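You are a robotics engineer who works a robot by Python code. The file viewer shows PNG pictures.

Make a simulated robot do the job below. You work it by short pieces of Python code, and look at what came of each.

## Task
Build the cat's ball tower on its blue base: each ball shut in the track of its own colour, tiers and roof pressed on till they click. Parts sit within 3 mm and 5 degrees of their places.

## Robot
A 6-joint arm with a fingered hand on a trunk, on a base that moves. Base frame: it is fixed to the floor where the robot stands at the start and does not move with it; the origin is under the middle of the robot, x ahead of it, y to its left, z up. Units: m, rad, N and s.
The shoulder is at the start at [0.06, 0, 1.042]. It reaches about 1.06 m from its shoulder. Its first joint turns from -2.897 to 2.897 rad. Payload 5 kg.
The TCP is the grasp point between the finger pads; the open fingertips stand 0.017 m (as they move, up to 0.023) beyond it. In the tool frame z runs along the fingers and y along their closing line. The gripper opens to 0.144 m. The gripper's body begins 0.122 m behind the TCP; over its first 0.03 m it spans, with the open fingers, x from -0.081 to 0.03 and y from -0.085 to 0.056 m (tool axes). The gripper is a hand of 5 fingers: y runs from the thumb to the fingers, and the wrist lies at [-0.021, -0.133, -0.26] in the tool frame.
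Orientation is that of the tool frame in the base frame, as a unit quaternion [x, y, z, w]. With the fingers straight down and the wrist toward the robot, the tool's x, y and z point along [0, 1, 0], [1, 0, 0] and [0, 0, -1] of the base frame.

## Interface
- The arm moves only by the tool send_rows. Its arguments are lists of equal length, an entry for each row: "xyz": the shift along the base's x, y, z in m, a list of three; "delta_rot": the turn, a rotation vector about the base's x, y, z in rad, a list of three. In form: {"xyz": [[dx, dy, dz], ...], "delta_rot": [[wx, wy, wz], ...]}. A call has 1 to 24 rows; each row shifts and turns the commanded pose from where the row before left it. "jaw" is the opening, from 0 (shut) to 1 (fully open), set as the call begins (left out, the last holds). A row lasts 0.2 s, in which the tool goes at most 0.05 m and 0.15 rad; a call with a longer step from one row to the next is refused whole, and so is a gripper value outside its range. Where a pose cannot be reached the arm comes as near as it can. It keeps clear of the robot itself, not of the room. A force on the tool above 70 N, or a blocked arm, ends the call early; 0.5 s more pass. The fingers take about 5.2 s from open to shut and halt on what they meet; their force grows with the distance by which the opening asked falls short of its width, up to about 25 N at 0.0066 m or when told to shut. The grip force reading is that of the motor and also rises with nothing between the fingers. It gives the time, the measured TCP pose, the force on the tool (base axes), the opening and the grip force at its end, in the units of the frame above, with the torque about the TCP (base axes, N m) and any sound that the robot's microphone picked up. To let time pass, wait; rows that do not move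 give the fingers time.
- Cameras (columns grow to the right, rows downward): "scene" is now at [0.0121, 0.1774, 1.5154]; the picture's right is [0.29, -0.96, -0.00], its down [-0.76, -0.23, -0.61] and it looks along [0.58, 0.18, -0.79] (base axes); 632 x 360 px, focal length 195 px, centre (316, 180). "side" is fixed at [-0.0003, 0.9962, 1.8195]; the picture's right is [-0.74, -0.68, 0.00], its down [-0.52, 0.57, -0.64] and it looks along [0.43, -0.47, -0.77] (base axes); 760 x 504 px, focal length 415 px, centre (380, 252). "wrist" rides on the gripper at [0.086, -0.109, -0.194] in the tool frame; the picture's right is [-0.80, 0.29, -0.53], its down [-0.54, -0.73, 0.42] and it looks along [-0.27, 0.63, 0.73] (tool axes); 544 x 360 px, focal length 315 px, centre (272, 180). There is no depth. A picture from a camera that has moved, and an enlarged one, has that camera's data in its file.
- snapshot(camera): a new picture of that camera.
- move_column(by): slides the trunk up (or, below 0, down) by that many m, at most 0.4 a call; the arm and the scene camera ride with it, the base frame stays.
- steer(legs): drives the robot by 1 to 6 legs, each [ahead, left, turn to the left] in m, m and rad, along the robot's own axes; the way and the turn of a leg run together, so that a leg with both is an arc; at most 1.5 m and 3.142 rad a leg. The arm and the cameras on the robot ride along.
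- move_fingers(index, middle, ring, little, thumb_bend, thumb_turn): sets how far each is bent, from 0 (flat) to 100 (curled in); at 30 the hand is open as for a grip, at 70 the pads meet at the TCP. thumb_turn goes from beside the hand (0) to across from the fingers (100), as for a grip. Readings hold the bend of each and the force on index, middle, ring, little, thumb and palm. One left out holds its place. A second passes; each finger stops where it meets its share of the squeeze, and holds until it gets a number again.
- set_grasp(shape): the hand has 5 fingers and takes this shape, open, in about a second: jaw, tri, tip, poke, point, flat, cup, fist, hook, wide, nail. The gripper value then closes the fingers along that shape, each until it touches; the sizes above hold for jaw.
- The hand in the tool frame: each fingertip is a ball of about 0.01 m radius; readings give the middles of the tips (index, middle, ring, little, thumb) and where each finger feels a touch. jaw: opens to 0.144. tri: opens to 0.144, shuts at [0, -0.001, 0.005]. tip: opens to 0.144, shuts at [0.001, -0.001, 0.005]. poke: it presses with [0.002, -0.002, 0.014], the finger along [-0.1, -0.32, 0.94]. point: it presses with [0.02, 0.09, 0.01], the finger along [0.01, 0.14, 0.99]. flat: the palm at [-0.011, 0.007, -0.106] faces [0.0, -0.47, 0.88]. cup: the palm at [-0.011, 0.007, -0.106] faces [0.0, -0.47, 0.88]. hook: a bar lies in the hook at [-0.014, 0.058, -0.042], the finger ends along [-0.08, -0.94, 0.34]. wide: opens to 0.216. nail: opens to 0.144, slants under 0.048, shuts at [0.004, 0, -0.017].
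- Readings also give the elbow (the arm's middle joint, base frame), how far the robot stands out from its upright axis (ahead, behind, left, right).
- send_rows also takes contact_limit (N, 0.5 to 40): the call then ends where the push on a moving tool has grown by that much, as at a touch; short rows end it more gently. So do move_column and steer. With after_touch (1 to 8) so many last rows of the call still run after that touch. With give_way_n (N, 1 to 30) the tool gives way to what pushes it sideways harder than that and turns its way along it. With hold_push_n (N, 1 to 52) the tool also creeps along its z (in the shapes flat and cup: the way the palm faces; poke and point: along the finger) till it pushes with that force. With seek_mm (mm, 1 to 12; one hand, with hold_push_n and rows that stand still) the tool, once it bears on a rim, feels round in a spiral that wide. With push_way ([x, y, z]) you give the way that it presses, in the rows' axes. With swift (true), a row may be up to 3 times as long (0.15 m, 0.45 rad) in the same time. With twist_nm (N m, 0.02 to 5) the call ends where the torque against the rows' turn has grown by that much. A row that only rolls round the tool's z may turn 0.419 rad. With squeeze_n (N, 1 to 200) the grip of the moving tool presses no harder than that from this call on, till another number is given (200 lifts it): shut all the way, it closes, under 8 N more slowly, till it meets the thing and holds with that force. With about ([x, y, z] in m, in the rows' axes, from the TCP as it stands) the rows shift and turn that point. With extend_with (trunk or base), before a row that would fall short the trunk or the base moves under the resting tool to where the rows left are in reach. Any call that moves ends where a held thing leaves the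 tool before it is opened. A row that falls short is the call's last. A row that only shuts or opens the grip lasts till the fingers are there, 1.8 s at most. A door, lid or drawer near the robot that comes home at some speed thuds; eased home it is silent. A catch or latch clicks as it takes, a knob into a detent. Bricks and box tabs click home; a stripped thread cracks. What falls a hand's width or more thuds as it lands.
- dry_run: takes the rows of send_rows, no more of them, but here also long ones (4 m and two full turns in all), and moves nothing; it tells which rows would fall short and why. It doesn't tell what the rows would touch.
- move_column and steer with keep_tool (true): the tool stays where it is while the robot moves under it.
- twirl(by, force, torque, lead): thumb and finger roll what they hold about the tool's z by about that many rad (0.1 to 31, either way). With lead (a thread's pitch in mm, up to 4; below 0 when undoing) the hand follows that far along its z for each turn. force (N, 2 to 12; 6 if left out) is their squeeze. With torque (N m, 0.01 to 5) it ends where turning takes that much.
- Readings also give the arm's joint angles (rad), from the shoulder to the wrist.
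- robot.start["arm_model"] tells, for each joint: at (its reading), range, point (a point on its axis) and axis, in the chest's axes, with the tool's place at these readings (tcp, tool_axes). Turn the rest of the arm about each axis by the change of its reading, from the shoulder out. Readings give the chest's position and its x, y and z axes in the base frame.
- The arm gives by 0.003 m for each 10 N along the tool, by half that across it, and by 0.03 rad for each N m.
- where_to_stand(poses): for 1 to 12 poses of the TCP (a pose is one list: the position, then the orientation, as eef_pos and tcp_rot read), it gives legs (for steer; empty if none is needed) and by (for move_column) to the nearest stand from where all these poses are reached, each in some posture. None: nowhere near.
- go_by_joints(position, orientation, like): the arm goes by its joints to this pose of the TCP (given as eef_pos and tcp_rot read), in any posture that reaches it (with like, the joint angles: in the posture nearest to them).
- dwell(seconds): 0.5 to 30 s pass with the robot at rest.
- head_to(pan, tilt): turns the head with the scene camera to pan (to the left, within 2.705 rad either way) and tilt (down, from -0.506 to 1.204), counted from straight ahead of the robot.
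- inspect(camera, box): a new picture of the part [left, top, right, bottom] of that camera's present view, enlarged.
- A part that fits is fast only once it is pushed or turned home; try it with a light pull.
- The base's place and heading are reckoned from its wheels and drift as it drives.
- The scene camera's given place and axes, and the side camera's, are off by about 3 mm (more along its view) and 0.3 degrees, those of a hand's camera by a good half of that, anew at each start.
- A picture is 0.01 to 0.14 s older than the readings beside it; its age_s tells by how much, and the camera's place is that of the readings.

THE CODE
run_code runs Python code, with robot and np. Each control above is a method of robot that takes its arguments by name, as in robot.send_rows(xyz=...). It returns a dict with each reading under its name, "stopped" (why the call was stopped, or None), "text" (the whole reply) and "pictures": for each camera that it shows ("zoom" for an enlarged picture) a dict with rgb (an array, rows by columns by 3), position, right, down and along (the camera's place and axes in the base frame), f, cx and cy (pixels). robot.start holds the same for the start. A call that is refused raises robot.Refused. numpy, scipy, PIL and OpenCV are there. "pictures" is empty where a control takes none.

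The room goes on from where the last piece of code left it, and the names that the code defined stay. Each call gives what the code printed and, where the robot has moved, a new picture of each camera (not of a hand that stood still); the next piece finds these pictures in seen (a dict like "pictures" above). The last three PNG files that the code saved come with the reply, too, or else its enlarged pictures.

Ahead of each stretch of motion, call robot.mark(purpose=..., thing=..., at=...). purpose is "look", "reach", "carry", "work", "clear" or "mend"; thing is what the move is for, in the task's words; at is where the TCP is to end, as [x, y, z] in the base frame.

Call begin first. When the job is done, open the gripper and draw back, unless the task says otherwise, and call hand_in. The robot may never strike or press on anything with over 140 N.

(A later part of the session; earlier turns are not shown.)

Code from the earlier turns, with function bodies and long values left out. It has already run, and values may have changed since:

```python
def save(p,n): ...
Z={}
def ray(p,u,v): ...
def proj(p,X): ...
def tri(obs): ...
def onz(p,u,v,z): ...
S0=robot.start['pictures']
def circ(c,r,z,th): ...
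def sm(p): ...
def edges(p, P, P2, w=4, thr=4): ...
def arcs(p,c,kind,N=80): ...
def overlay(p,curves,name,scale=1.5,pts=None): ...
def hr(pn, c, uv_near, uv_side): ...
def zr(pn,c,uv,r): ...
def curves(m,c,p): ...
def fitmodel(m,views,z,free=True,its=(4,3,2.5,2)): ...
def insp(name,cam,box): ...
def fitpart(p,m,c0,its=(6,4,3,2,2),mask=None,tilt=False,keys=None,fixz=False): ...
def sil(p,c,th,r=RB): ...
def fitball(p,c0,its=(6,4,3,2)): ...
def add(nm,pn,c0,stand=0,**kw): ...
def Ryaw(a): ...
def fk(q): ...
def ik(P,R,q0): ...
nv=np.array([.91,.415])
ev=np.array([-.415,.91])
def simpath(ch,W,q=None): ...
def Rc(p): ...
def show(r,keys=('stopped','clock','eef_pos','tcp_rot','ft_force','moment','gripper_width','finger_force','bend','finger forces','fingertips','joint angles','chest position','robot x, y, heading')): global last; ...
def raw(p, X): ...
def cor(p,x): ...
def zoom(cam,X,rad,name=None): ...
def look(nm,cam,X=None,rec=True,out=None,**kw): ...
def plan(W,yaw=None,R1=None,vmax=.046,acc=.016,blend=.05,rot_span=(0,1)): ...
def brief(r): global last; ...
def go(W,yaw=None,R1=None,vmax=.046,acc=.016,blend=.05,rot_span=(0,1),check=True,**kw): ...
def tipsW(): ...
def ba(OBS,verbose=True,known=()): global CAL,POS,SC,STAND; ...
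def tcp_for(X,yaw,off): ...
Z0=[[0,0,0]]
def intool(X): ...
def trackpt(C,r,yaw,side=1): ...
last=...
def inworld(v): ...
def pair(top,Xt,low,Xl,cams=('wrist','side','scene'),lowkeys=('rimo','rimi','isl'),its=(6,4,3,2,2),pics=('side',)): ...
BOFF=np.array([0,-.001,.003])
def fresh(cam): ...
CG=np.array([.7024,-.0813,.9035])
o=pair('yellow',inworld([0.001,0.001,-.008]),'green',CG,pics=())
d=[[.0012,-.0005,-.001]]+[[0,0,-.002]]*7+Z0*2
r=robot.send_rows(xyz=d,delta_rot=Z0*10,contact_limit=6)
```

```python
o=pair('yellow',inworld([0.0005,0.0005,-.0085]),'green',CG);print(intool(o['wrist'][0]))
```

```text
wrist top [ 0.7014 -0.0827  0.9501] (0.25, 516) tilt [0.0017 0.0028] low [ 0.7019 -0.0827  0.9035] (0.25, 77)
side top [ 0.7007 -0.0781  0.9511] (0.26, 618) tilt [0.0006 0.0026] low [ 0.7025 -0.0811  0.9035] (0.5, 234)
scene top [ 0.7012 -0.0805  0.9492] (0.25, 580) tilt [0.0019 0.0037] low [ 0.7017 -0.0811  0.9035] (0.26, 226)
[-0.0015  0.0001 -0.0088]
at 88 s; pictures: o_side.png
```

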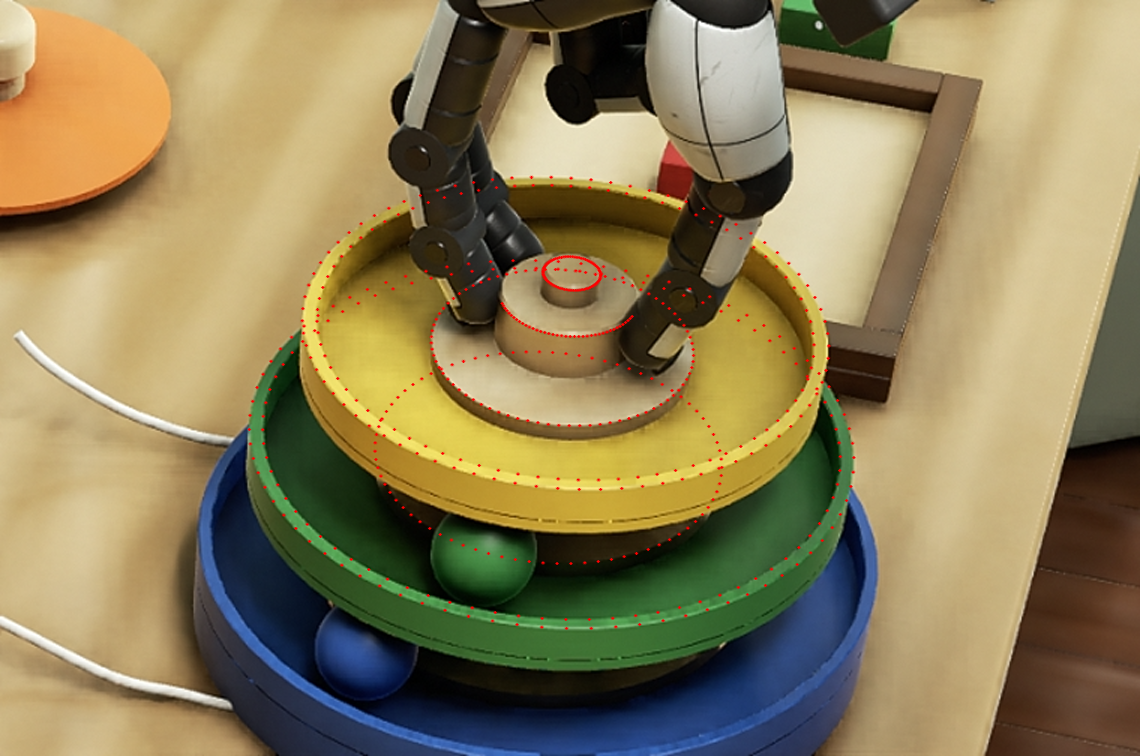

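```python
robot.mark(purpose='work',thing='yellow tier',at=[.7013,-.0814,.941])
r=robot.send_rows(xyz=[[0,0,-.0025]]*3+Z0*2,delta_rot=Z0*5,contact_limit=25);brief(r)
r=robot.send_rows(xyz=[[0,0,.003],[0,0,.003],[0,0,.0012]]+Z0*4,delta_rot=Z0*7);brief(r)
```

```text
t 89.4 stop None pos [0.7025, -0.0817, 0.9409] yaw 0.143 z-axis [ 0.0242 -0.0209 -0.9995] F [-1.5, -0.8, 9.3] M [-0.01, 0.04, -0.01] w 0.0401 ff 20.5 [9.0, 10.1, 0.0, 0.0, 20.1, 0.0]
  tips [[0.0122, 0.0299, 0.0052], [-0.0127, 0.0292, 0.0061], [-0.0005, -0.0301, 0.0044]] q [0.581, 0.489, 0.0, 1.518, 0.449, 0.813, -1.361] chest [0.0134, 0.204, 1.0423]
  >> mean force: [-1.78, -0.05, 9.6]
  >> touch: [[0.0089, 0.0237, 0.005], [-0.0099, 0.0226, 0.0051], -, -, [-0.0013, -0.022, 0.004]]
  >> joints allow a turn about the tool's z of: [0.349, -1.222]
t 90.9 stop None pos [0.7013, -0.0828, 0.9413] yaw 0.144 z-axis [ 0.0227 -0.0196 -0.9995] F [1.8, -0.9, -4.7] M [-0.04, -0.03, -0.03] w 0.0397 ff 20.0 [8.8, 10.0, 0.0, 0.0, 17.7, 0.0]
  tips [[0.0122, 0.0299, 0.0052], [-0.0127, 0.0292, 0.0061], [-0.0005, -0.0301, 0.0044]] q [0.581, 0.485, 0.0, 1.517, 0.442, 0.822, -1.358] chest [0.0141, 0.2046, 1.0426]
  >> mean force: [1.24, -0.53, -4.3]
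  >> touch: [[0.0094, 0.0232, 0.0048], [-0.0107, 0.0229, 0.0053], -, -, [-0.0011, -0.0217, 0.0042]]
  >> joints allow a turn about the tool's z of: [0.349, -1.222]
at 91 s; pictures: scene, wrist, side
```

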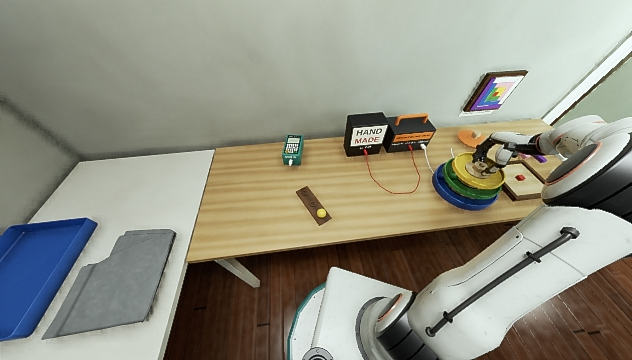

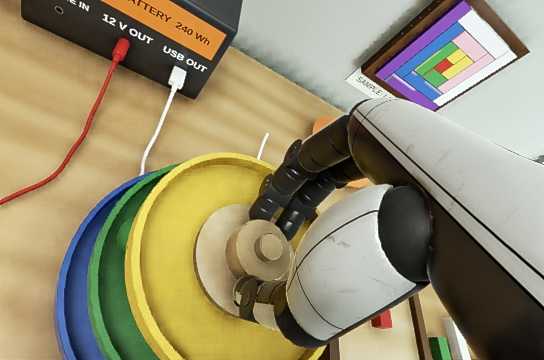

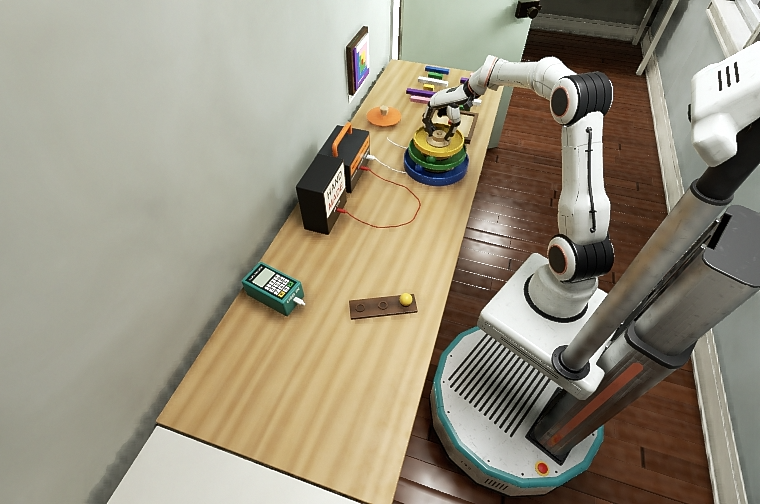

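```python
YB=-.15
print(ik(POS['b_y']+[0,0,.003]-last['chest position'],Ryaw(YB),[-.9,.1,0,2.3,-1.2,.7,1.7]))
Yb=look('b_y','scene',its=(8,6,4,3,2),rec=False)
P=np.array(last['eef_pos']);G=tcp_for(POS['b_y'],YB,BOFF)
d,w=plan([P+[0,0,.08],G+[0,0,.13],G],YB,blend=.06,acc=.014);t=robot.dry_run(xyz=d.tolist(),delta_rot=w.tolist())['text'];print(t);assert t.startswith('every')
robot.mark(purpose='clear',thing='yellow tier',at=P.tolist())
r=robot.send_rows(xyz=Z0,delta_rot=Z0,jaw=.42);brief(r)
assert r['gripper_width']>.055 and 'pop' not in r['text']
robot.mark(purpose='reach',thing='yellow ball',at=G.tolist())
r=go([P+[0,0,.08],G+[0,0,.13],G+[0,0,.05]],YB,blend=.06,acc=.014,check=False,rot_span=(.05,.95))
fresh('wrist');Xy=look('b_y','wrist',its=(16,10,6,4,3,2),rec=False,out='o1.png');print(POS['b_y'],intool(Xy))
fresh('side');o=pair('yellow',[.7022,-.0812,.9485],'green',CG,cams=('side',))
```

```text
(array([-1.0055, -0.0008,  0.    ,  2.4975, -1.2937,  0.7781,  1.8498]), np.float64(1.0771508149243552e-07))
b_y scene63 raw [0.3787 0.4681 0.8292] cor [0.3786 0.4735 0.8278] (0.0, 72)
every row is in reach
fingertips at the last pose, as now bent (base frame): [[0.412, 0.482, 0.828], [0.407, 0.457, 0.828], [0.369, 0.44, 0.926], [0.365, 0.424, 0.934], [0.35, 0.478, 0.829]]
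t 92.6 stop None pos [0.7004, -0.0819, 0.9423] yaw 0.144 z-axis [ 0.0255 -0.0194 -0.9995] F [-0.4, -0.3, 0.5] M [-0.01, -0.03, -0.03] w 0.0609 ff 0.0 [0.1, 0.1, 0.0, 0.0, 0.1, 0.0]
  tips [[0.0127, 0.0401, 0.0065], [-0.0132, 0.0395, 0.0058], [0.0004, -0.0415, 0.0031]] q [0.581, 0.485, 0.0, 1.513, 0.438, 0.824, -1.358] chest [0.0137, 0.2048, 1.0426]
  >> mean force: [0.4, -0.41, -1.26]
  >> joints allow a turn about the tool's z of: [0.349, -1.222]
t 97.9 stop None pos [0.3787, 0.4751, 0.8818] yaw -0.147 z-axis [-0.0043 -0.0011 -1.    ] F [-0.3, -1.2, 0.1] M [0.02, -0.02, 0.0] w 0.0611 ff 0.1 [0.0, 0.1, 0.0, 0.0, 0.0, 0.0]
  tips [[0.0127, 0.0401, 0.0065], [-0.0132, 0.0395, 0.0058], [0.0004, -0.0415, 0.0031]] q [-0.991, -0.124, 0.0, 2.457, -1.157, 0.873, 1.6] chest [0.0122, 0.207, 1.0425]
  >> joints allow a turn about the tool's z of: [2.967, -0.349]
b_y wrist64 raw [0.3768 0.473  0.828 ] cor [0.3778 0.474  0.8298] (0.02, 71)
[0.3785 0.4733 0.8291] [-0.0011 -0.0005  0.052 ]
side top [ 0.7021 -0.0803  0.9492] (0.26, 645) tilt [0.001  0.0035] low [ 0.7025 -0.0811  0.9035] (0.25, 235)
at 98 s; pictures: scene, wrist, side, o1.png, o_side.png
```

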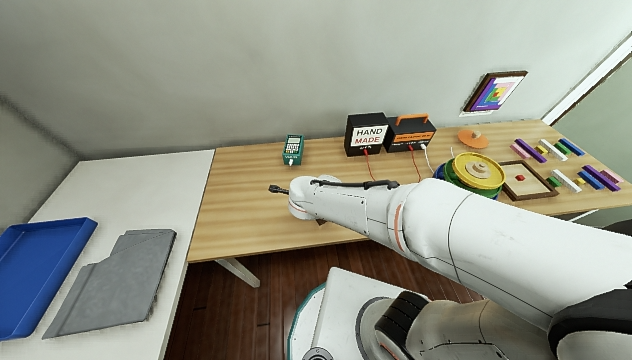

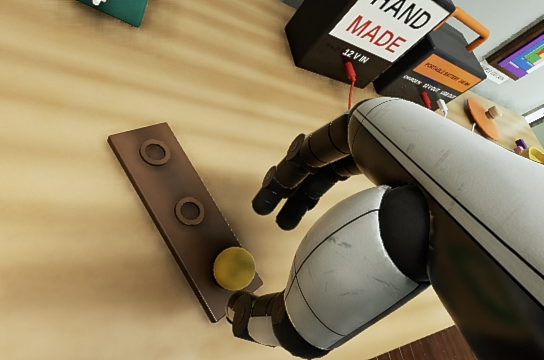

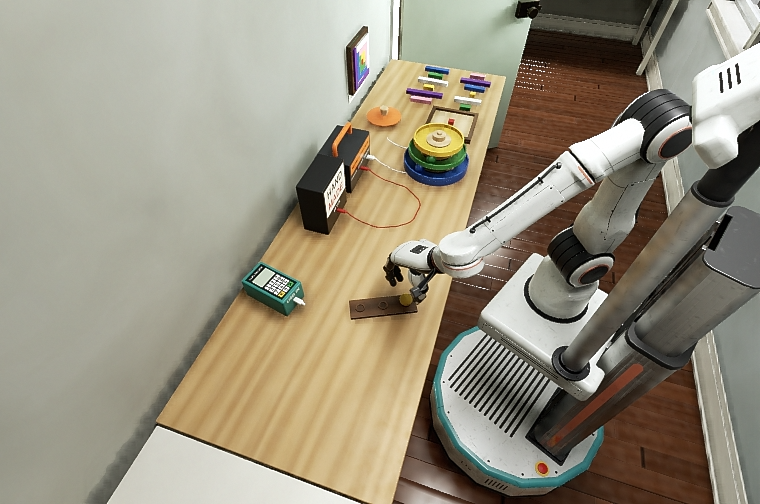

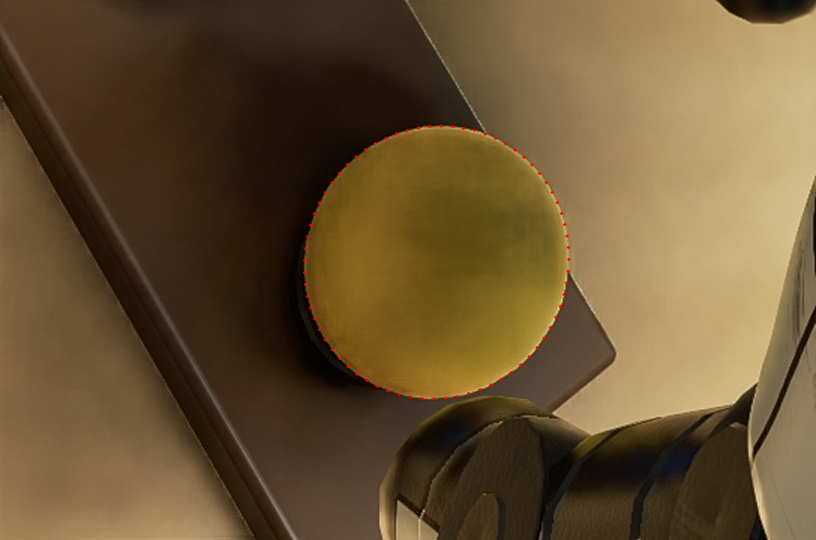

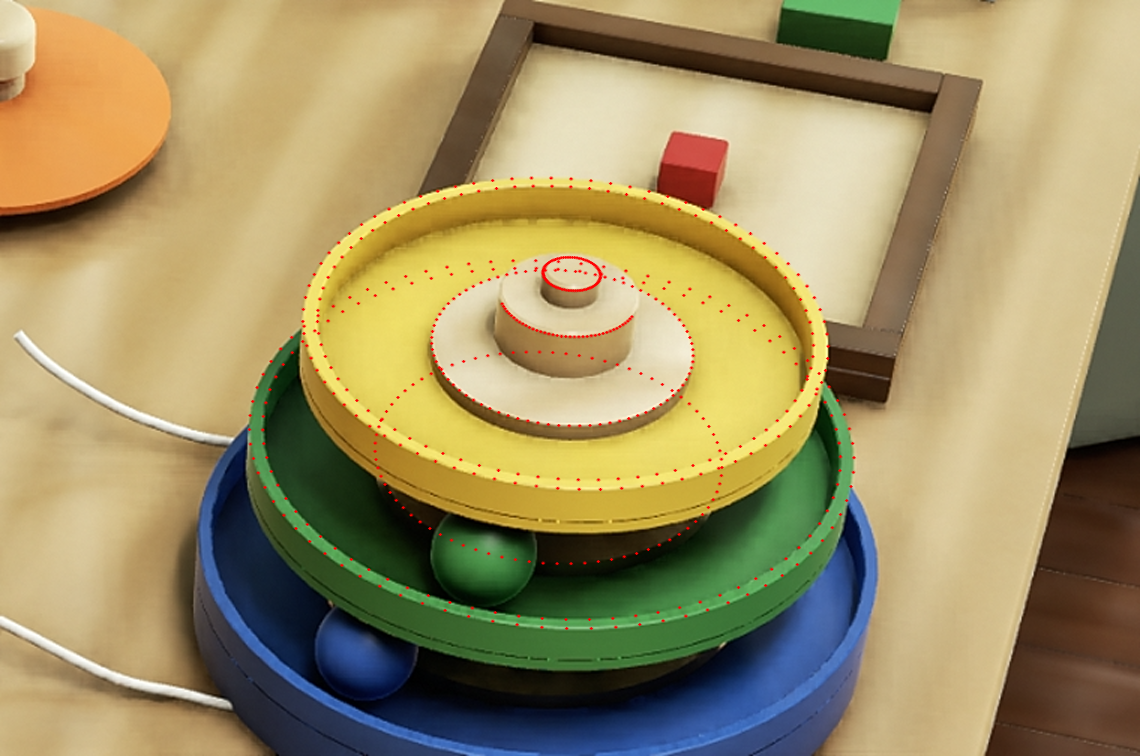

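```python
P=np.array(last['eef_pos']);G=np.array([P[0],P[1],.8322])
robot.mark(purpose='reach',thing='yellow ball',at=G.tolist())
r=go([G],YB,acc=.007,check=False)
fresh('wrist');X=look('b_y','wrist',its=(16,10,6,4,3,2),rec=False);print(intool(X))
assert np.linalg.norm(intool(X)-BOFF)<.0045
r=robot.send_rows(xyz=Z0,delta_rot=Z0,jaw=0,squeeze_n=8);brief(r)
ff=r['finger forces'];assert min(ff[0],ff[1],ff[4])>.8 and r['gripper_width']>.022
CY=np.array([.7022,-.0811,.9488]);P=np.array(last['eef_pos']);YP=.05
T=trackpt(CY,.062,YP)+[0,0,.0085];print(T)
robot.mark(purpose='carry',thing='yellow ball',at=T.tolist())
r=go([P+[0,0,.13],T+[0,0,.08],T+[0,0,.028]],YP,blend=.07,acc=.012,check=False,rot_span=(.05,.95))
fresh('wrist');fresh('scene')
Xb=look('b_y','wrist',X=inworld([.001,-.001,.003]),its=(10,6,4,3,2),rec=False);print(intool(Xb))
Xc=look('yellow','wrist',X=CY,its=(6,4,3,2,2),rec=False,out='o1.png');look('yellow','scene',X=CY,its=(6,4,3,2,2),rec=False,out='o2.png')
print('radius',np.linalg.norm((Xb-Xc)[:2]))
```

```text
t 99.3 stop None pos [0.3812, 0.4724, 0.8335] yaw -0.147 z-axis [-0.0043 -0.0011 -1.    ] F [0.1, 0.3, 1.1] M [-0.01, -0.04, 0.0] w 0.0611 ff 0.0 [0.0, 0.1, 0.1, 0.0, 0.0, 0.0]
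  tips [[0.0127, 0.0401, 0.0065], [-0.0132, 0.0395, 0.0058], [0.0004, -0.0415, 0.0031]] q [-0.988, -0.002, 0.0, 2.494, -1.288, 0.77, 1.834] chest [0.0123, 0.207, 1.0426]
  >> joints allow a turn about the tool's z of: [2.793, -0.175]
b_y wrist66 raw [0.3765 0.4743 0.8268] cor [0.3773 0.4751 0.8287] (0.12, 72)
[ 0.0021 -0.0042  0.0049]
t 101.4 stop None pos [0.3812, 0.4724, 0.8335] yaw -0.147 z-axis [-0.0043 -0.0011 -1.    ] F [0.1, 0.5, 0.5] M [-0.02, -0.01, 0.0] w 0.0274 ff 7.7 [4.4, 3.9, 0.0, 0.0, 8.3, 0.1]
  tips [[0.012, 0.0226, 0.0058], [-0.013, 0.0221, 0.0048], [-0.0001, -0.0264, 0.0041]] q [-0.988, -0.002, 0.0, 2.494, -1.288, 0.77, 1.834] chest [0.0123, 0.2071, 1.0425]
  >> mean force: [-0.06, -0.22, -0.1]
  >> touch: [[0.0089, 0.0141, 0.0046], [-0.0089, 0.0154, 0.0036], -, -, [0.0001, -0.0193, 0.003]]
  >> joints allow a turn about the tool's z of: [2.793, -0.175]
[ 0.6869 -0.021   0.9383]
t 106.3 stop None pos [0.6878, -0.0198, 0.9638] yaw 0.045 z-axis [ 0.0013  0.0043 -1.    ] F [0.0, 0.1, -0.3] M [0.0, -0.02, -0.02] w 0.0269 ff 8.0 [4.8, 4.4, 0.0, 0.0, 8.6, 0.0]
  tips [[0.0117, 0.0215, 0.0058], [-0.0125, 0.0205, 0.0063], [0.0002, -0.0285, 0.0041]] q [0.489, 0.342, 0.0, 1.665, 0.36, 0.731, -1.082] chest [0.014, 0.2041, 1.0422]
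  >> touch: [[0.009, 0.0151, 0.0044], [-0.0079, 0.0144, 0.0052], -, -, [0.0008, -0.0188, 0.0027]]
  >> joints allow a turn about the tool's z of: [0.175, -1.571]
b_y wrist67 raw [ 0.6841 -0.0221  0.9606] cor [ 0.6846 -0.0212  0.9625] (0.19, 64)
[-0.0012 -0.0032  0.0013]
yellow wrist68 raw [ 0.7019 -0.0839  0.9454] cor [ 0.7025 -0.0828  0.9472] (0.39, 215)
yellow scene69 raw [ 0.6983 -0.0852  0.9562] cor [ 0.7001 -0.0796  0.9505] (0.26, 537)
radius 0.06421910282274355
at 106 s; pictures: scene, wrist, side, o1.png, o2.png
```

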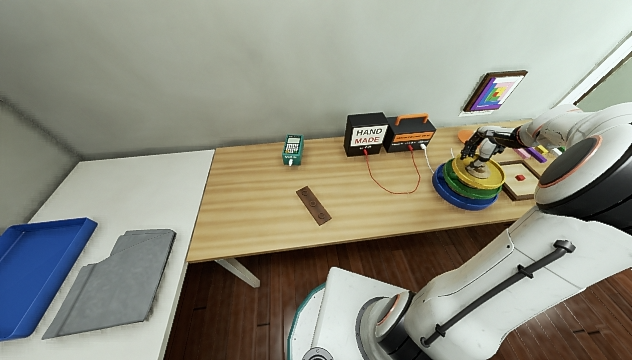

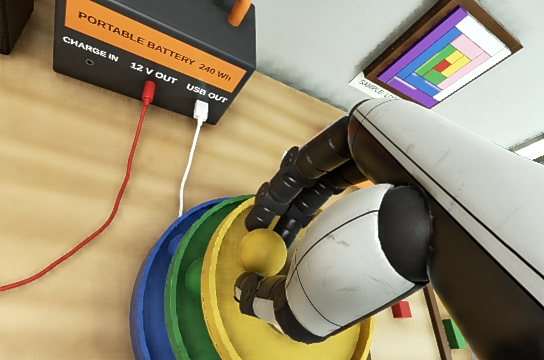

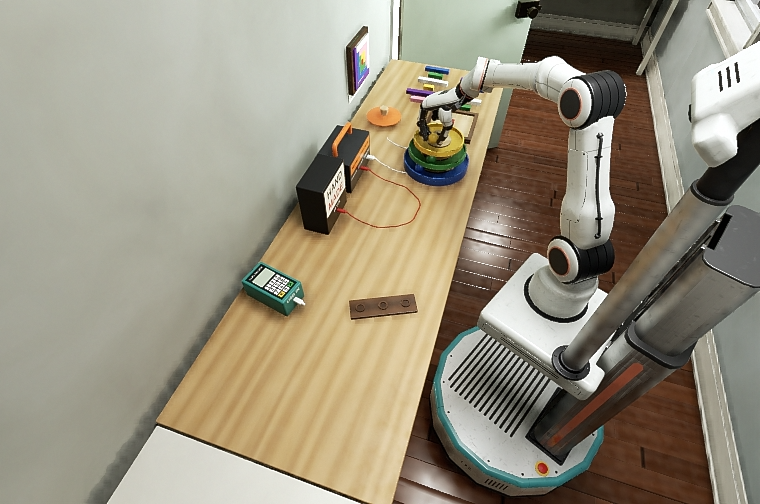

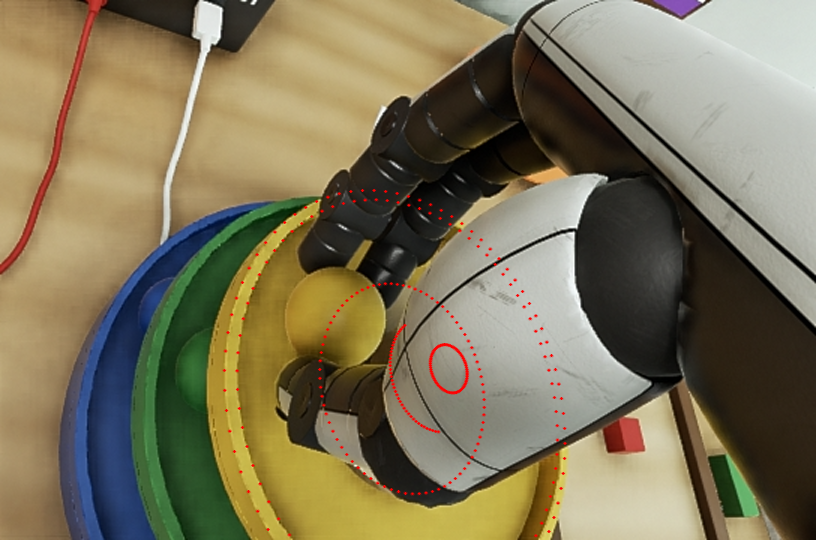

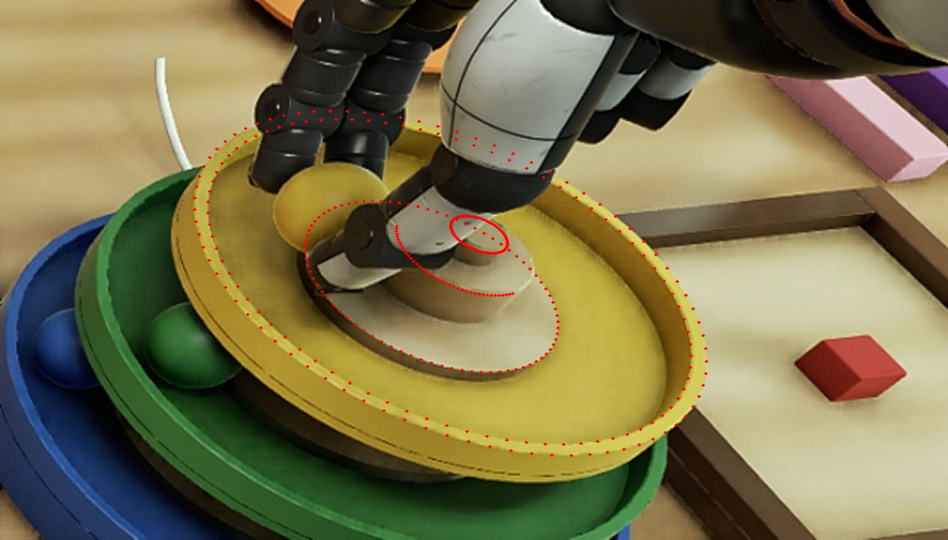

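```python
P=np.array(last['eef_pos']);T=np.array([P[0]+.004,P[1]-.0005,.9385])
robot.mark(purpose='carry',thing='yellow ball',at=T.tolist())
r=go([T],YP,acc=.006,check=False,contact_limit=3)
assert last['eef_pos'][2]<.943
robot.mark(purpose='clear',thing='yellow ball',at=(T+[0,0,.08]).tolist())
r=robot.send_rows(xyz=Z0,delta_rot=Z0,jaw=.27);brief(r)
r=go([T+[0,0,.08]],YP,acc=.012,check=False)
print('picture corners',[(lambda X:(X[0],X[0][:2]@nv,X[0][:2]@ev,X[1]))(tri([(S0['side'],*a),(S0['scene'],*b)])) for a,b in [((353,95),(426,105)),((369,68),(456,103)),((353,44),(441,67))]])
print('battery',[(lambda X:(X[0],X[0][:2]@nv,X[0][:2]@ev,X[1]))(tri([(S0['side'],*a),(S0['scene'],*b)])) for a,b in [((369,131),(390,120)),((349,123),(383,106))]])
```

```text
t 107.8 stop None pos [0.6908, -0.0223, 0.9406] yaw 0.054 z-axis [-0.0001  0.0028 -1.    ] F [0.2, 0.4, -0.3] M [-0.03, 0.03, -0.01] w 0.0258 ff 8.2 [4.2, 4.3, 0.0, 0.0, 8.0, 0.0]
  tips [[0.0127, 0.0224, 0.0055], [-0.0125, 0.0205, 0.0063], [0.0011, -0.0286, 0.004]] q [0.487, 0.379, 0.0, 1.674, 0.407, 0.693, -1.122] chest [0.0141, 0.204, 1.0423]
  >> touch: [[0.0089, 0.0141, 0.0042], [-0.0081, 0.0139, 0.0051], -, -, [0.0008, -0.0184, 0.004]]
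  >> joints allow a turn about the tool's z of: [0.175, -1.571]
t 109.3 stop None pos [0.6907, -0.0224, 0.9408] yaw 0.054 z-axis [-0.0001  0.0028 -1.    ] F [0.0, 0.3, 0.2] M [0.0, -0.01, 0.0] w 0.0383 ff 0.0 [0.1, 0.0, 0.0, 0.0, 0.1, 0.1]
  tips [[0.012, 0.0301, 0.0052], [-0.0122, 0.0301, 0.0063], [0.0, -0.0311, 0.0048]] q [0.489, 0.379, 0.0, 1.674, 0.408, 0.693, -1.124] chest [0.0141, 0.204, 1.0422]
  >> mean force: [0.02, -0.18, -0.25]
  >> joints allow a turn about the tool's z of: [0.175, -1.571]
t 110.8 stop None pos [0.6925, -0.0177, 1.0188] yaw 0.052 z-axis [ 0.003  -0.0056 -1.    ] F [-0.4, -0.7, 0.4] M [0.0, 0.01, -0.01] w 0.0377 ff 0.1 [0.0, 0.0, 0.0, 0.0, 0.0, 0.0]
  tips [[0.012, 0.0301, 0.0052], [-0.0122, 0.0301, 0.0063], [0.0, -0.0311, 0.0048]] q [0.478, 0.305, 0.0, 1.576, 0.244, 0.852, -1.019] chest [0.014, 0.204, 1.0422]
  >> joints allow a turn about the tool's z of: [2.443, -1.396]
picture corners [(array([ 1.1997, -0.1368,  0.8809]), np.float64(1.0348992242106396), np.float64(-0.6223718723441167), [0.0005, 0.0005]), (array([ 1.2657, -0.307 ,  0.8991]), np.float64(1.0243498320442996), np.float64(-0.8046290495210556), [0.0138, 0.0138]), (array([ 1.1593, -0.1125,  1.1074]), np.float64(1.0082926172958335), np.float64(-0.5834499089969533), [0.0062, 0.0062])]
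battery [(array([0.9114, 0.0647, 0.9334]), np.float64(0.8561967106091826), np.float64(-0.31939536309684335), [0.0021, 0.0021]), (array([0.963 , 0.1137, 0.9691]), np.float64(0.9234738769756214), np.float64(-0.2961950602764286), [0.0006, 0.0006])]
at 111 s; pictures: scene, wrist, side
```

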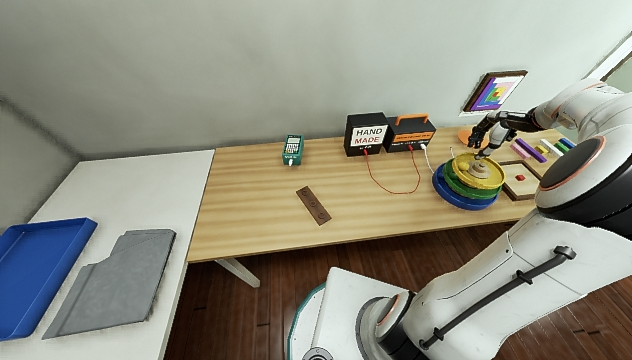

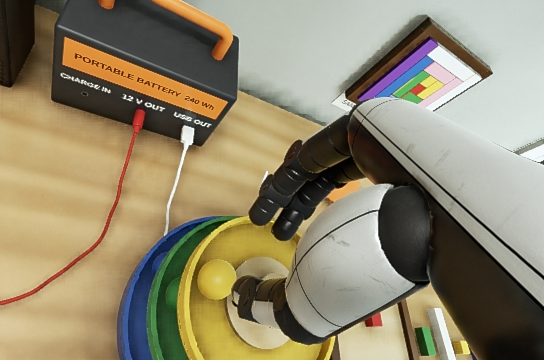

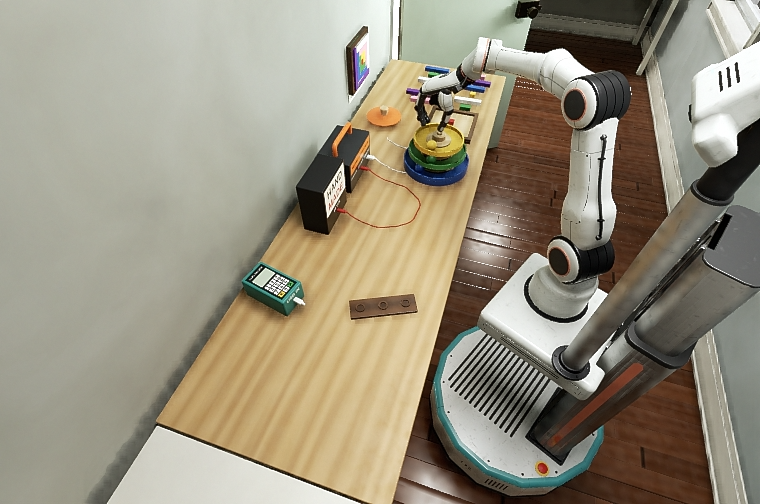

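```python
robot.mark(purpose='reach',thing='roof',at=[1.058,-.179,.848])
r=robot.steer(legs=[[.160,-.348,0]]);brief(r);print(r['robot x, y, heading'])
```

```text
t 113.3 stop None pos [0.8476, -0.3649, 1.0171] yaw 0.052 z-axis [ 0.0057 -0.0027 -1.    ] F [0.7, 0.3, 0.2] M [0.03, -0.01, 0.03] w 0.0377 ff 0.1 [0.1, 0.0, 0.0, 0.0, 0.0, 0.0]
  tips [[0.012, 0.0301, 0.0052], [-0.0122, 0.0301, 0.0063], [0.0, -0.0311, 0.0048]] q [0.48, 0.305, 0.0, 1.576, 0.246, 0.853, -1.021] chest [0.1684, -0.1445, 1.0424]
[0.1719, -0.1417, 0.002]
at 113 s; pictures: scene, wrist, side
```

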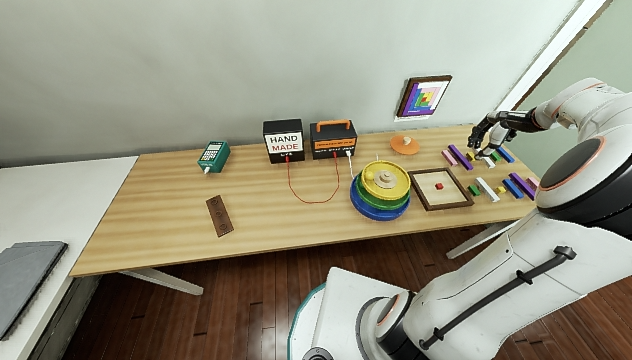

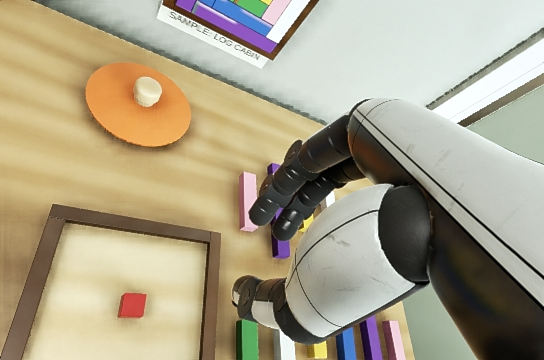

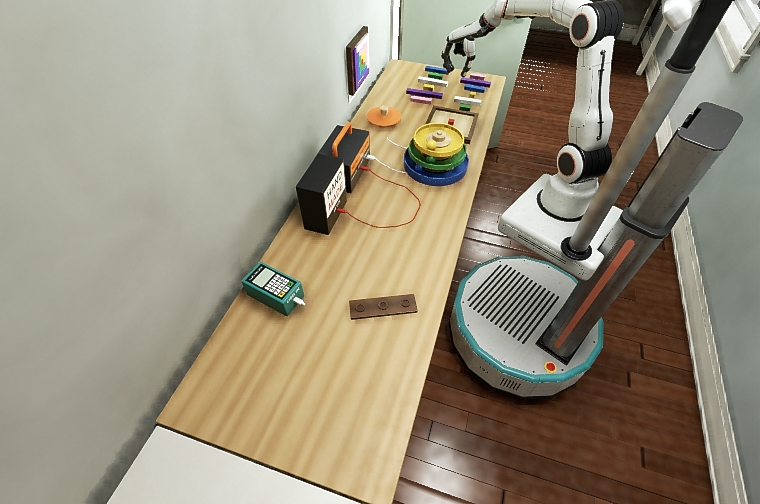

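```python
R1=look('roof','scene',rec=False,out='o1.png');R2=look('roof','wrist',rec=False,out='o2.png');look('roof','side',rec=False,its=(6,4,3,2))
C1=look('yellow','scene',X=CY,rec=False,out='o3.png')
```

```text
roof scene70 raw [ 1.0554 -0.1836  0.8185] cor [ 1.0562 -0.1764  0.8144] (0.15, 145)
roof wrist71 raw [ 1.0556 -0.1779  0.8117] cor [ 1.0569 -0.1761  0.8153] (0.21, 142)
roof side72 raw [ 1.059  -0.1803  0.8218] cor [ 1.0586 -0.1796  0.8134] (0.03, 152)
yellow scene73 raw [ 0.6993 -0.0854  0.953 ] cor [ 0.6999 -0.0803  0.9499] (0.25, 689)
at 113 s; pictures: o1.png, o2.png, o3.png
```

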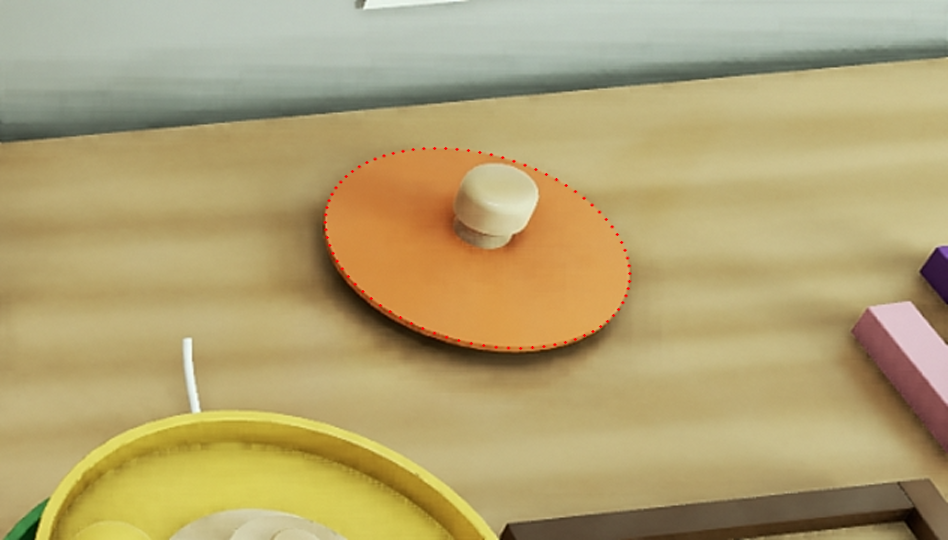

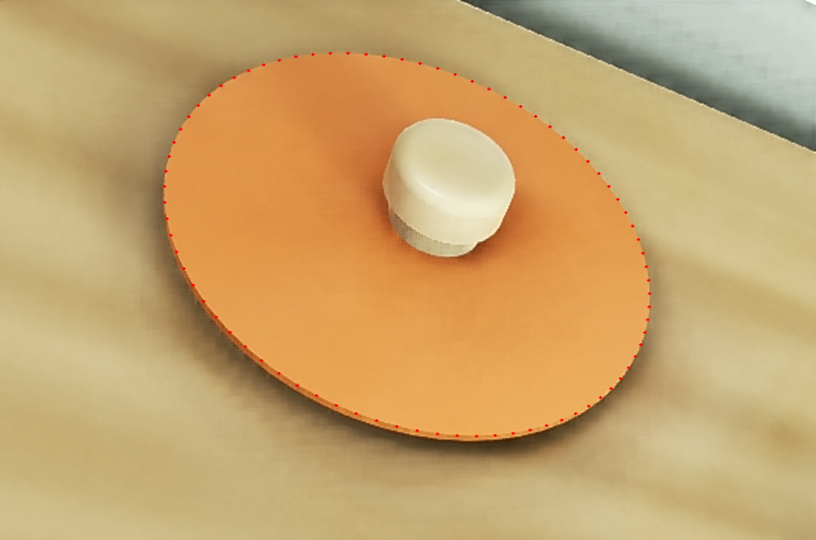

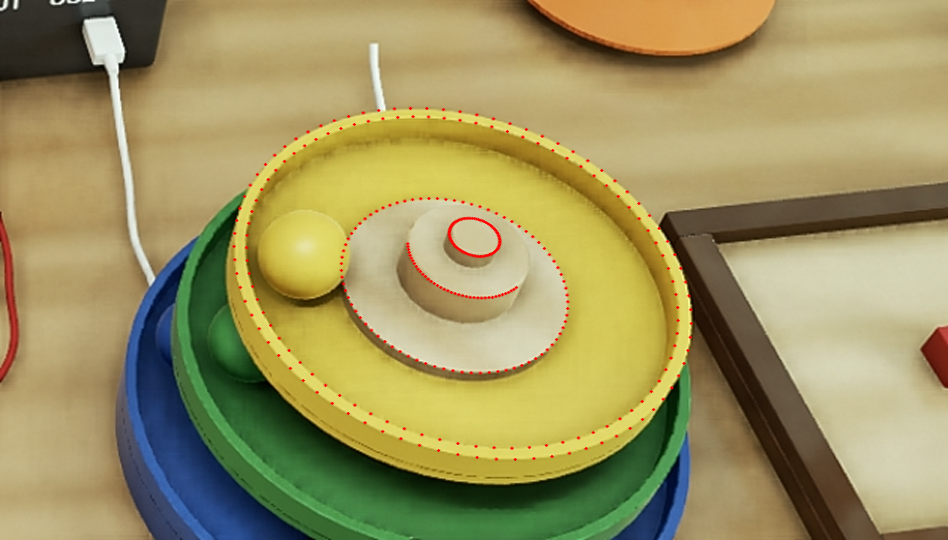

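```python
p=Z['wrist71'];x=np.array([1.0556,-.1779,.8117])
for dz in (.034,.036,.038,.04):print(dz,proj(p,x+[0,0,dz])*1.5)
print('knob bottom',zr('wrist71',x[:2],(440/1.5,243/1.5),.018)-x[2])
RC=np.array([1.0567,-.1762,.8147]);YR=-.3;ROFF=np.array([0,-.0015,.0325])
G=tcp_for(RC,YR,ROFF);print(G)
d,w=plan([G+[-.01,-.01,.12],G],YR,blend=.07);t=robot.dry_run(xyz=d.tolist(),delta_rot=w.tolist())['text'];print(t);assert t.startswith('every')
print(ik(np.array([.70,-.08,.99])-last['chest position'],Ryaw(YR),last['joint angles']))
robot.mark(purpose='reach',thing='roof',at=G.tolist())
r=go([G+[-.01,-.01,.12],G+[0,0,.05]],YR,blend=.07,acc=.012,jaw=.42,check=False)
fresh('wrist');X=look('roof','wrist',X=RC,its=(10,8,6,4,3,2,2),rec=False,out='o1.png');print(intool(X))
```

```text
0.034 [454.6554 171.0526]
0.036 [456.3031 166.9137]
0.038 [457.9616 162.7477]
0.04 [459.631  158.5543]
knob bottom 0.020600000000000063
[ 1.0581 -0.1766  0.8472]
every row is in reach
fingertips at the last pose, as now bent (base frame): [[1.091, -0.175, 0.843], [1.083, -0.198, 0.842], [1.039, -0.208, 0.927], [1.032, -0.224, 0.936], [1.029, -0.168, 0.843]]
(array([-0.2419, -0.2137,  0.    ,  2.2431, -0.7515,  0.7162,  0.7419]), np.float64(1.9477577089232034e-08))
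t 116.4 stop None pos [1.0588, -0.1792, 0.899] yaw -0.298 z-axis [ 0.  0. -1.] F [-0.5, 0.0, 0.2] M [-0.02, -0.01, 0.01] w 0.0594 ff 0.1 [0.0, 0.0, 0.1, 0.1, 0.1, 0.0]
  tips [[0.012, 0.0398, 0.0061], [-0.012, 0.0391, 0.0062], [0.0003, -0.0411, 0.0042]] q [0.03, 0.852, 0.0, 1.023, -0.466, 0.763, 0.239] chest [0.1691, -0.1438, 1.0418]
  >> joints allow a turn about the tool's z of: [0.698, -0.873]
roof wrist74 raw [ 1.0535 -0.1761  0.8147] cor [ 1.0548 -0.1752  0.8165] (0.02, 120)
[ 0.0027 -0.005   0.0825]
at 116 s; pictures: scene, wrist, side, o1.png
```

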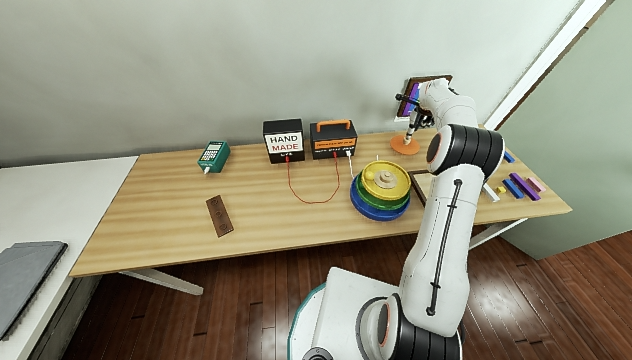

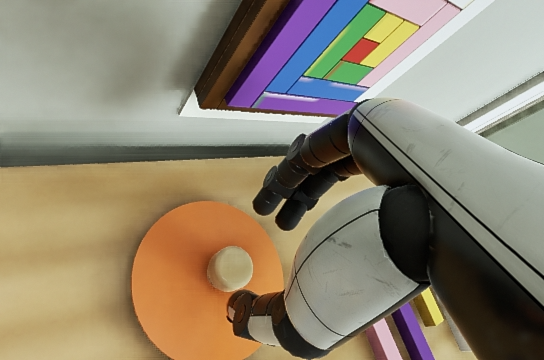

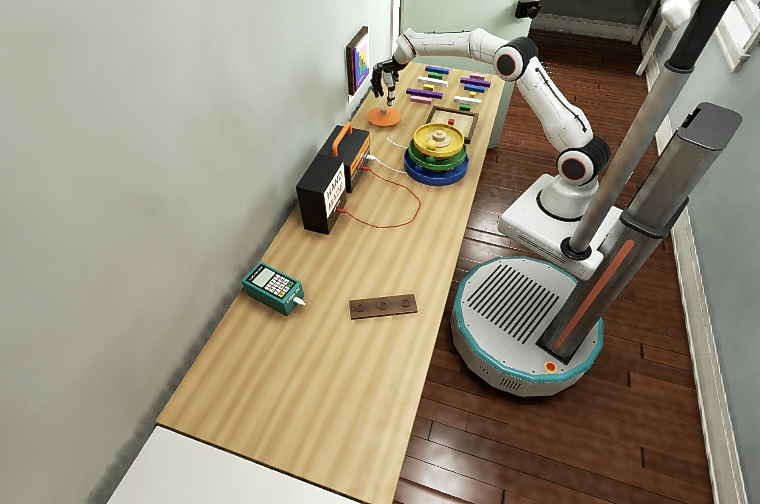

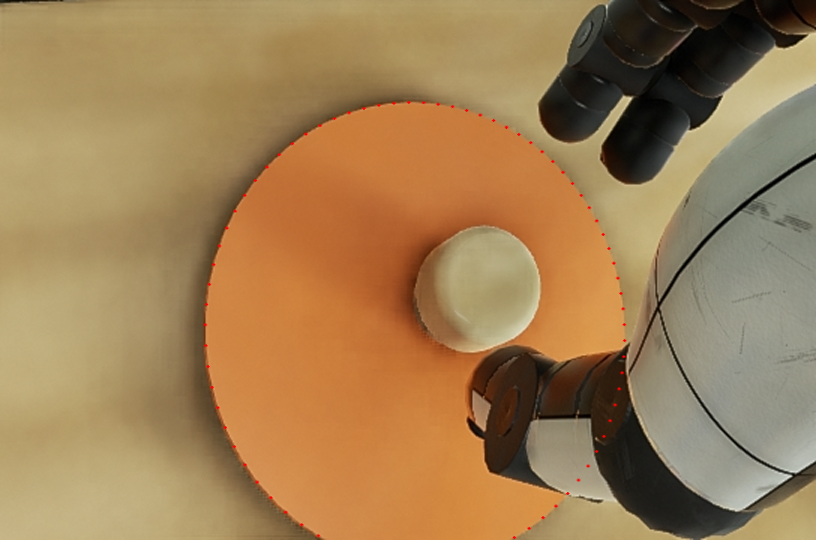

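```python
G=np.array([1.0572,-.1774,.8475])
robot.mark(purpose='reach',thing='roof',at=G.tolist())
r=go([G],YR,acc=.007,check=False)
fresh('wrist');X=look('roof','wrist',X=RC,its=(10,8,6,4,3,2,2),rec=False,out='o1.png');e=intool(X)-ROFF;print(e)
assert np.linalg.norm(e)<.006
dd=Ryaw(YR).apply(e)*(.6 if np.linalg.norm(e)>.002 else 0)
r=robot.send_rows(xyz=[dd.tolist()]+Z0*6,delta_rot=Z0*7,jaw=0,squeeze_n=20);brief(r)
fresh('wrist');X=look('roof','wrist',X=RC,its=(10,8,6,4,3,2,2),rec=False,out='o1.png');RO=intool(X);print(RO)
fresh('side');look('roof','side',X=RC,its=(10,8,6,4,3,2,2),rec=False,out='o2.png',tilt=True)
```

```text
t 117.9 stop None pos [1.0572, -0.1743, 0.8474] yaw -0.298 z-axis [ 0.  0. -1.] F [-0.4, 0.1, -0.1] M [0.01, 0.0, 0.0] w 0.0594 ff 0.0 [0.0, 0.0, 0.0, 0.1, 0.1, 0.0]
  tips [[0.012, 0.0398, 0.0061], [-0.012, 0.0391, 0.0062], [0.0003, -0.0411, 0.0042]] q [0.024, 0.892, 0.0, 1.08, -0.48, 0.651, 0.326] chest [0.1691, -0.1437, 1.0419]
  >> joints allow a turn about the tool's z of: [0.873, -1.047]
roof wrist75 raw [ 1.0554 -0.176   0.8143] cor [ 1.0564 -0.1753  0.8162] (0.23, 95)
[-0.0012  0.001  -0.0013]
t 119.8 stop None pos [1.0553, -0.1766, 0.8485] yaw -0.298 z-axis [ 0.  0. -1.] F [0.9, -0.1, 0.1] M [-0.01, 0.0, 0.01] w 0.0279 ff 15.4 [5.4, 6.7, 0.0, 0.0, 12.1, 0.0]
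  tips [[0.0118, 0.0222, 0.0052], [-0.0133, 0.0201, 0.0049], [0.0009, -0.0255, 0.0035]] q [0.026, 0.892, 0.0, 1.079, -0.478, 0.654, 0.321] chest [0.1691, -0.1437, 1.0418]
  >> mean force: [0.08, -0.06, 0.02]
  >> touch: [[0.0079, 0.0155, 0.006], [-0.0086, 0.0135, 0.0046], -, -, [0.0003, -0.0179, 0.0052]]
  >> joints allow a turn about the tool's z of: [0.873, -1.047]
roof wrist76 raw [ 1.0528 -0.177   0.8145] cor [ 1.0538 -0.1762  0.8164] (0.23, 99)
[-0.0001 -0.0016  0.0321]
roof side77 raw [ 1.0539 -0.1757  0.8238 -0.0145 -0.0177] cor [ 1.0535 -0.1751  0.8154] (0.22, 144)
at 120 s; pictures: scene, wrist, side, o1.png, o2.png
```

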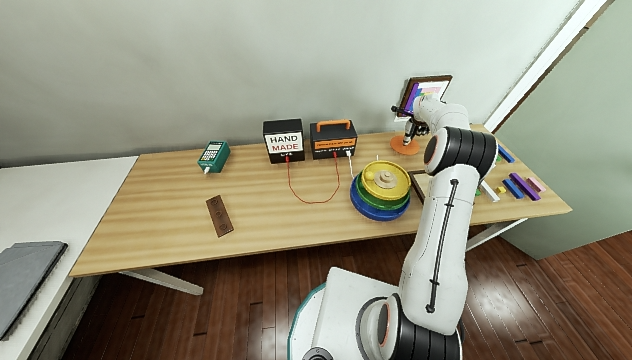

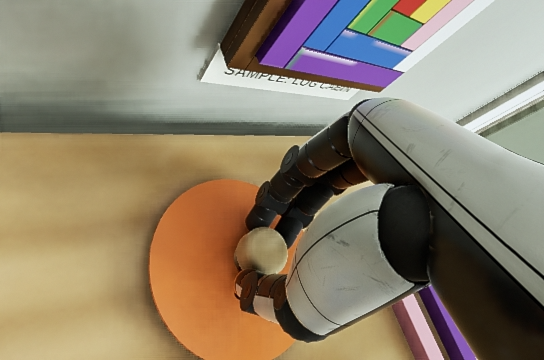

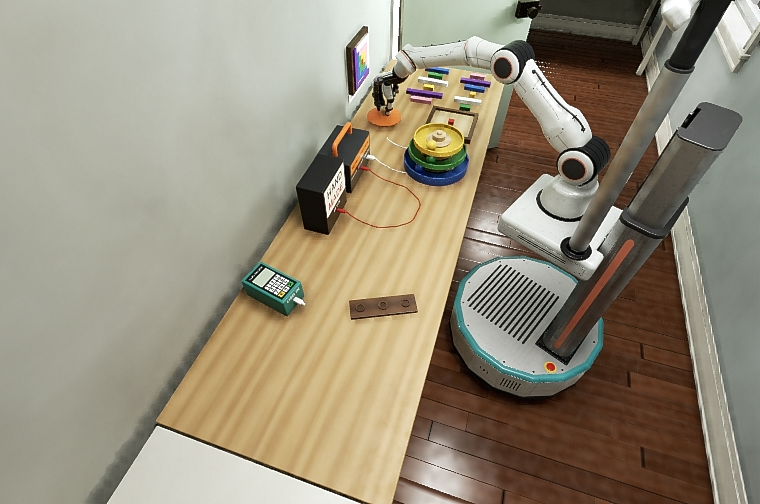

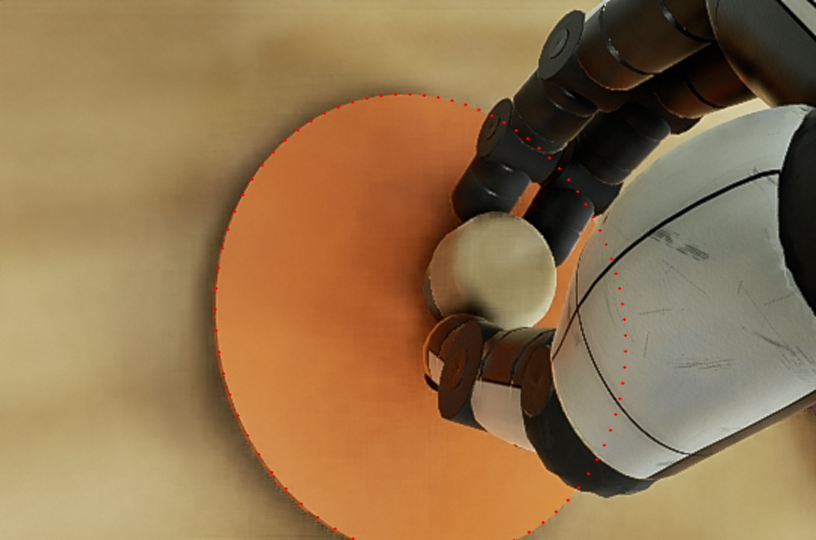

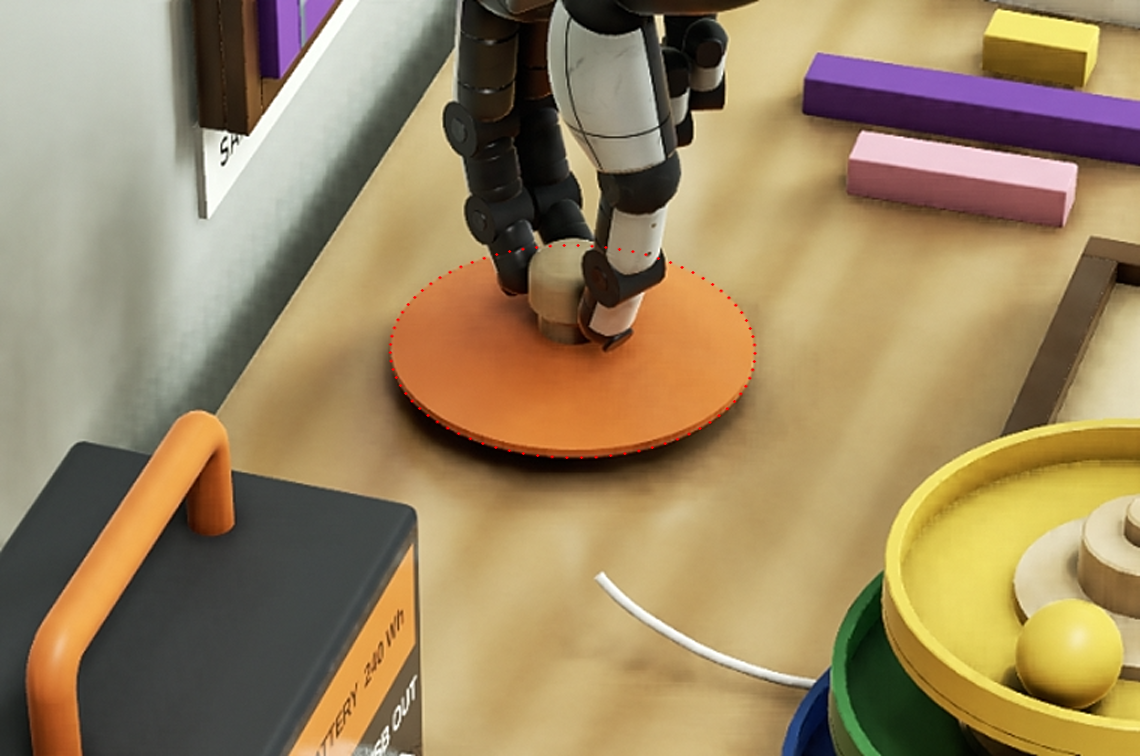

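```python
P=np.array(last['eef_pos']);CY2=np.array([.7008,-.0802,.9488])
T=tcp_for([CY2[0],CY2[1],.8164+.1418],YR,RO);print(T)
W=[P+[-.015,0,.185],T+[0,0,.06],T+[0,0,.017]]
d,w=plan(W,YR,blend=.08,acc=.01);t=robot.dry_run(xyz=d.tolist(),delta_rot=w.tolist())['text'];print(len(d),t);assert t.startswith('every')
robot.mark(purpose='carry',thing='roof',at=T.tolist())
r=go(W,YR,blend=.08,acc=.01,check=False)
```

```text
[ 0.7023 -0.0806  0.9903]
16 every row is in reach
fingertips at the last pose, as now bent (base frame): [[0.728, -0.076, 1.001], [0.72, -0.099, 1.001], [0.684, -0.111, 1.089], [0.678, -0.126, 1.098], [0.679, -0.072, 1.002]]
t 124.1 stop None pos [0.7043, -0.081, 1.0065] yaw -0.298 z-axis [-0.0028  0.0004 -1.    ] F [0.3, 0.6, -1.0] M [0.0, 0.02, -0.01] w 0.0247 ff 20.2 [8.4, 9.3, 0.0, 0.0, 18.6, 0.1]
  tips [[0.0117, 0.0216, 0.0046], [-0.0134, 0.0204, 0.0057], [0.0009, -0.0255, 0.0035]] q [-0.227, -0.222, 0.0, 2.203, -0.719, 0.757, 0.672] chest [0.1674, -0.1431, 1.0411]
  >> touch: [[0.0083, 0.0154, 0.006], [-0.0089, 0.0146, 0.0067], -, -, [-0.0005, -0.0174, 0.0052]]
  >> joints allow a turn about the tool's z of: [3.491, -0.175]
at 124 s; pictures: scene, wrist, side
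```

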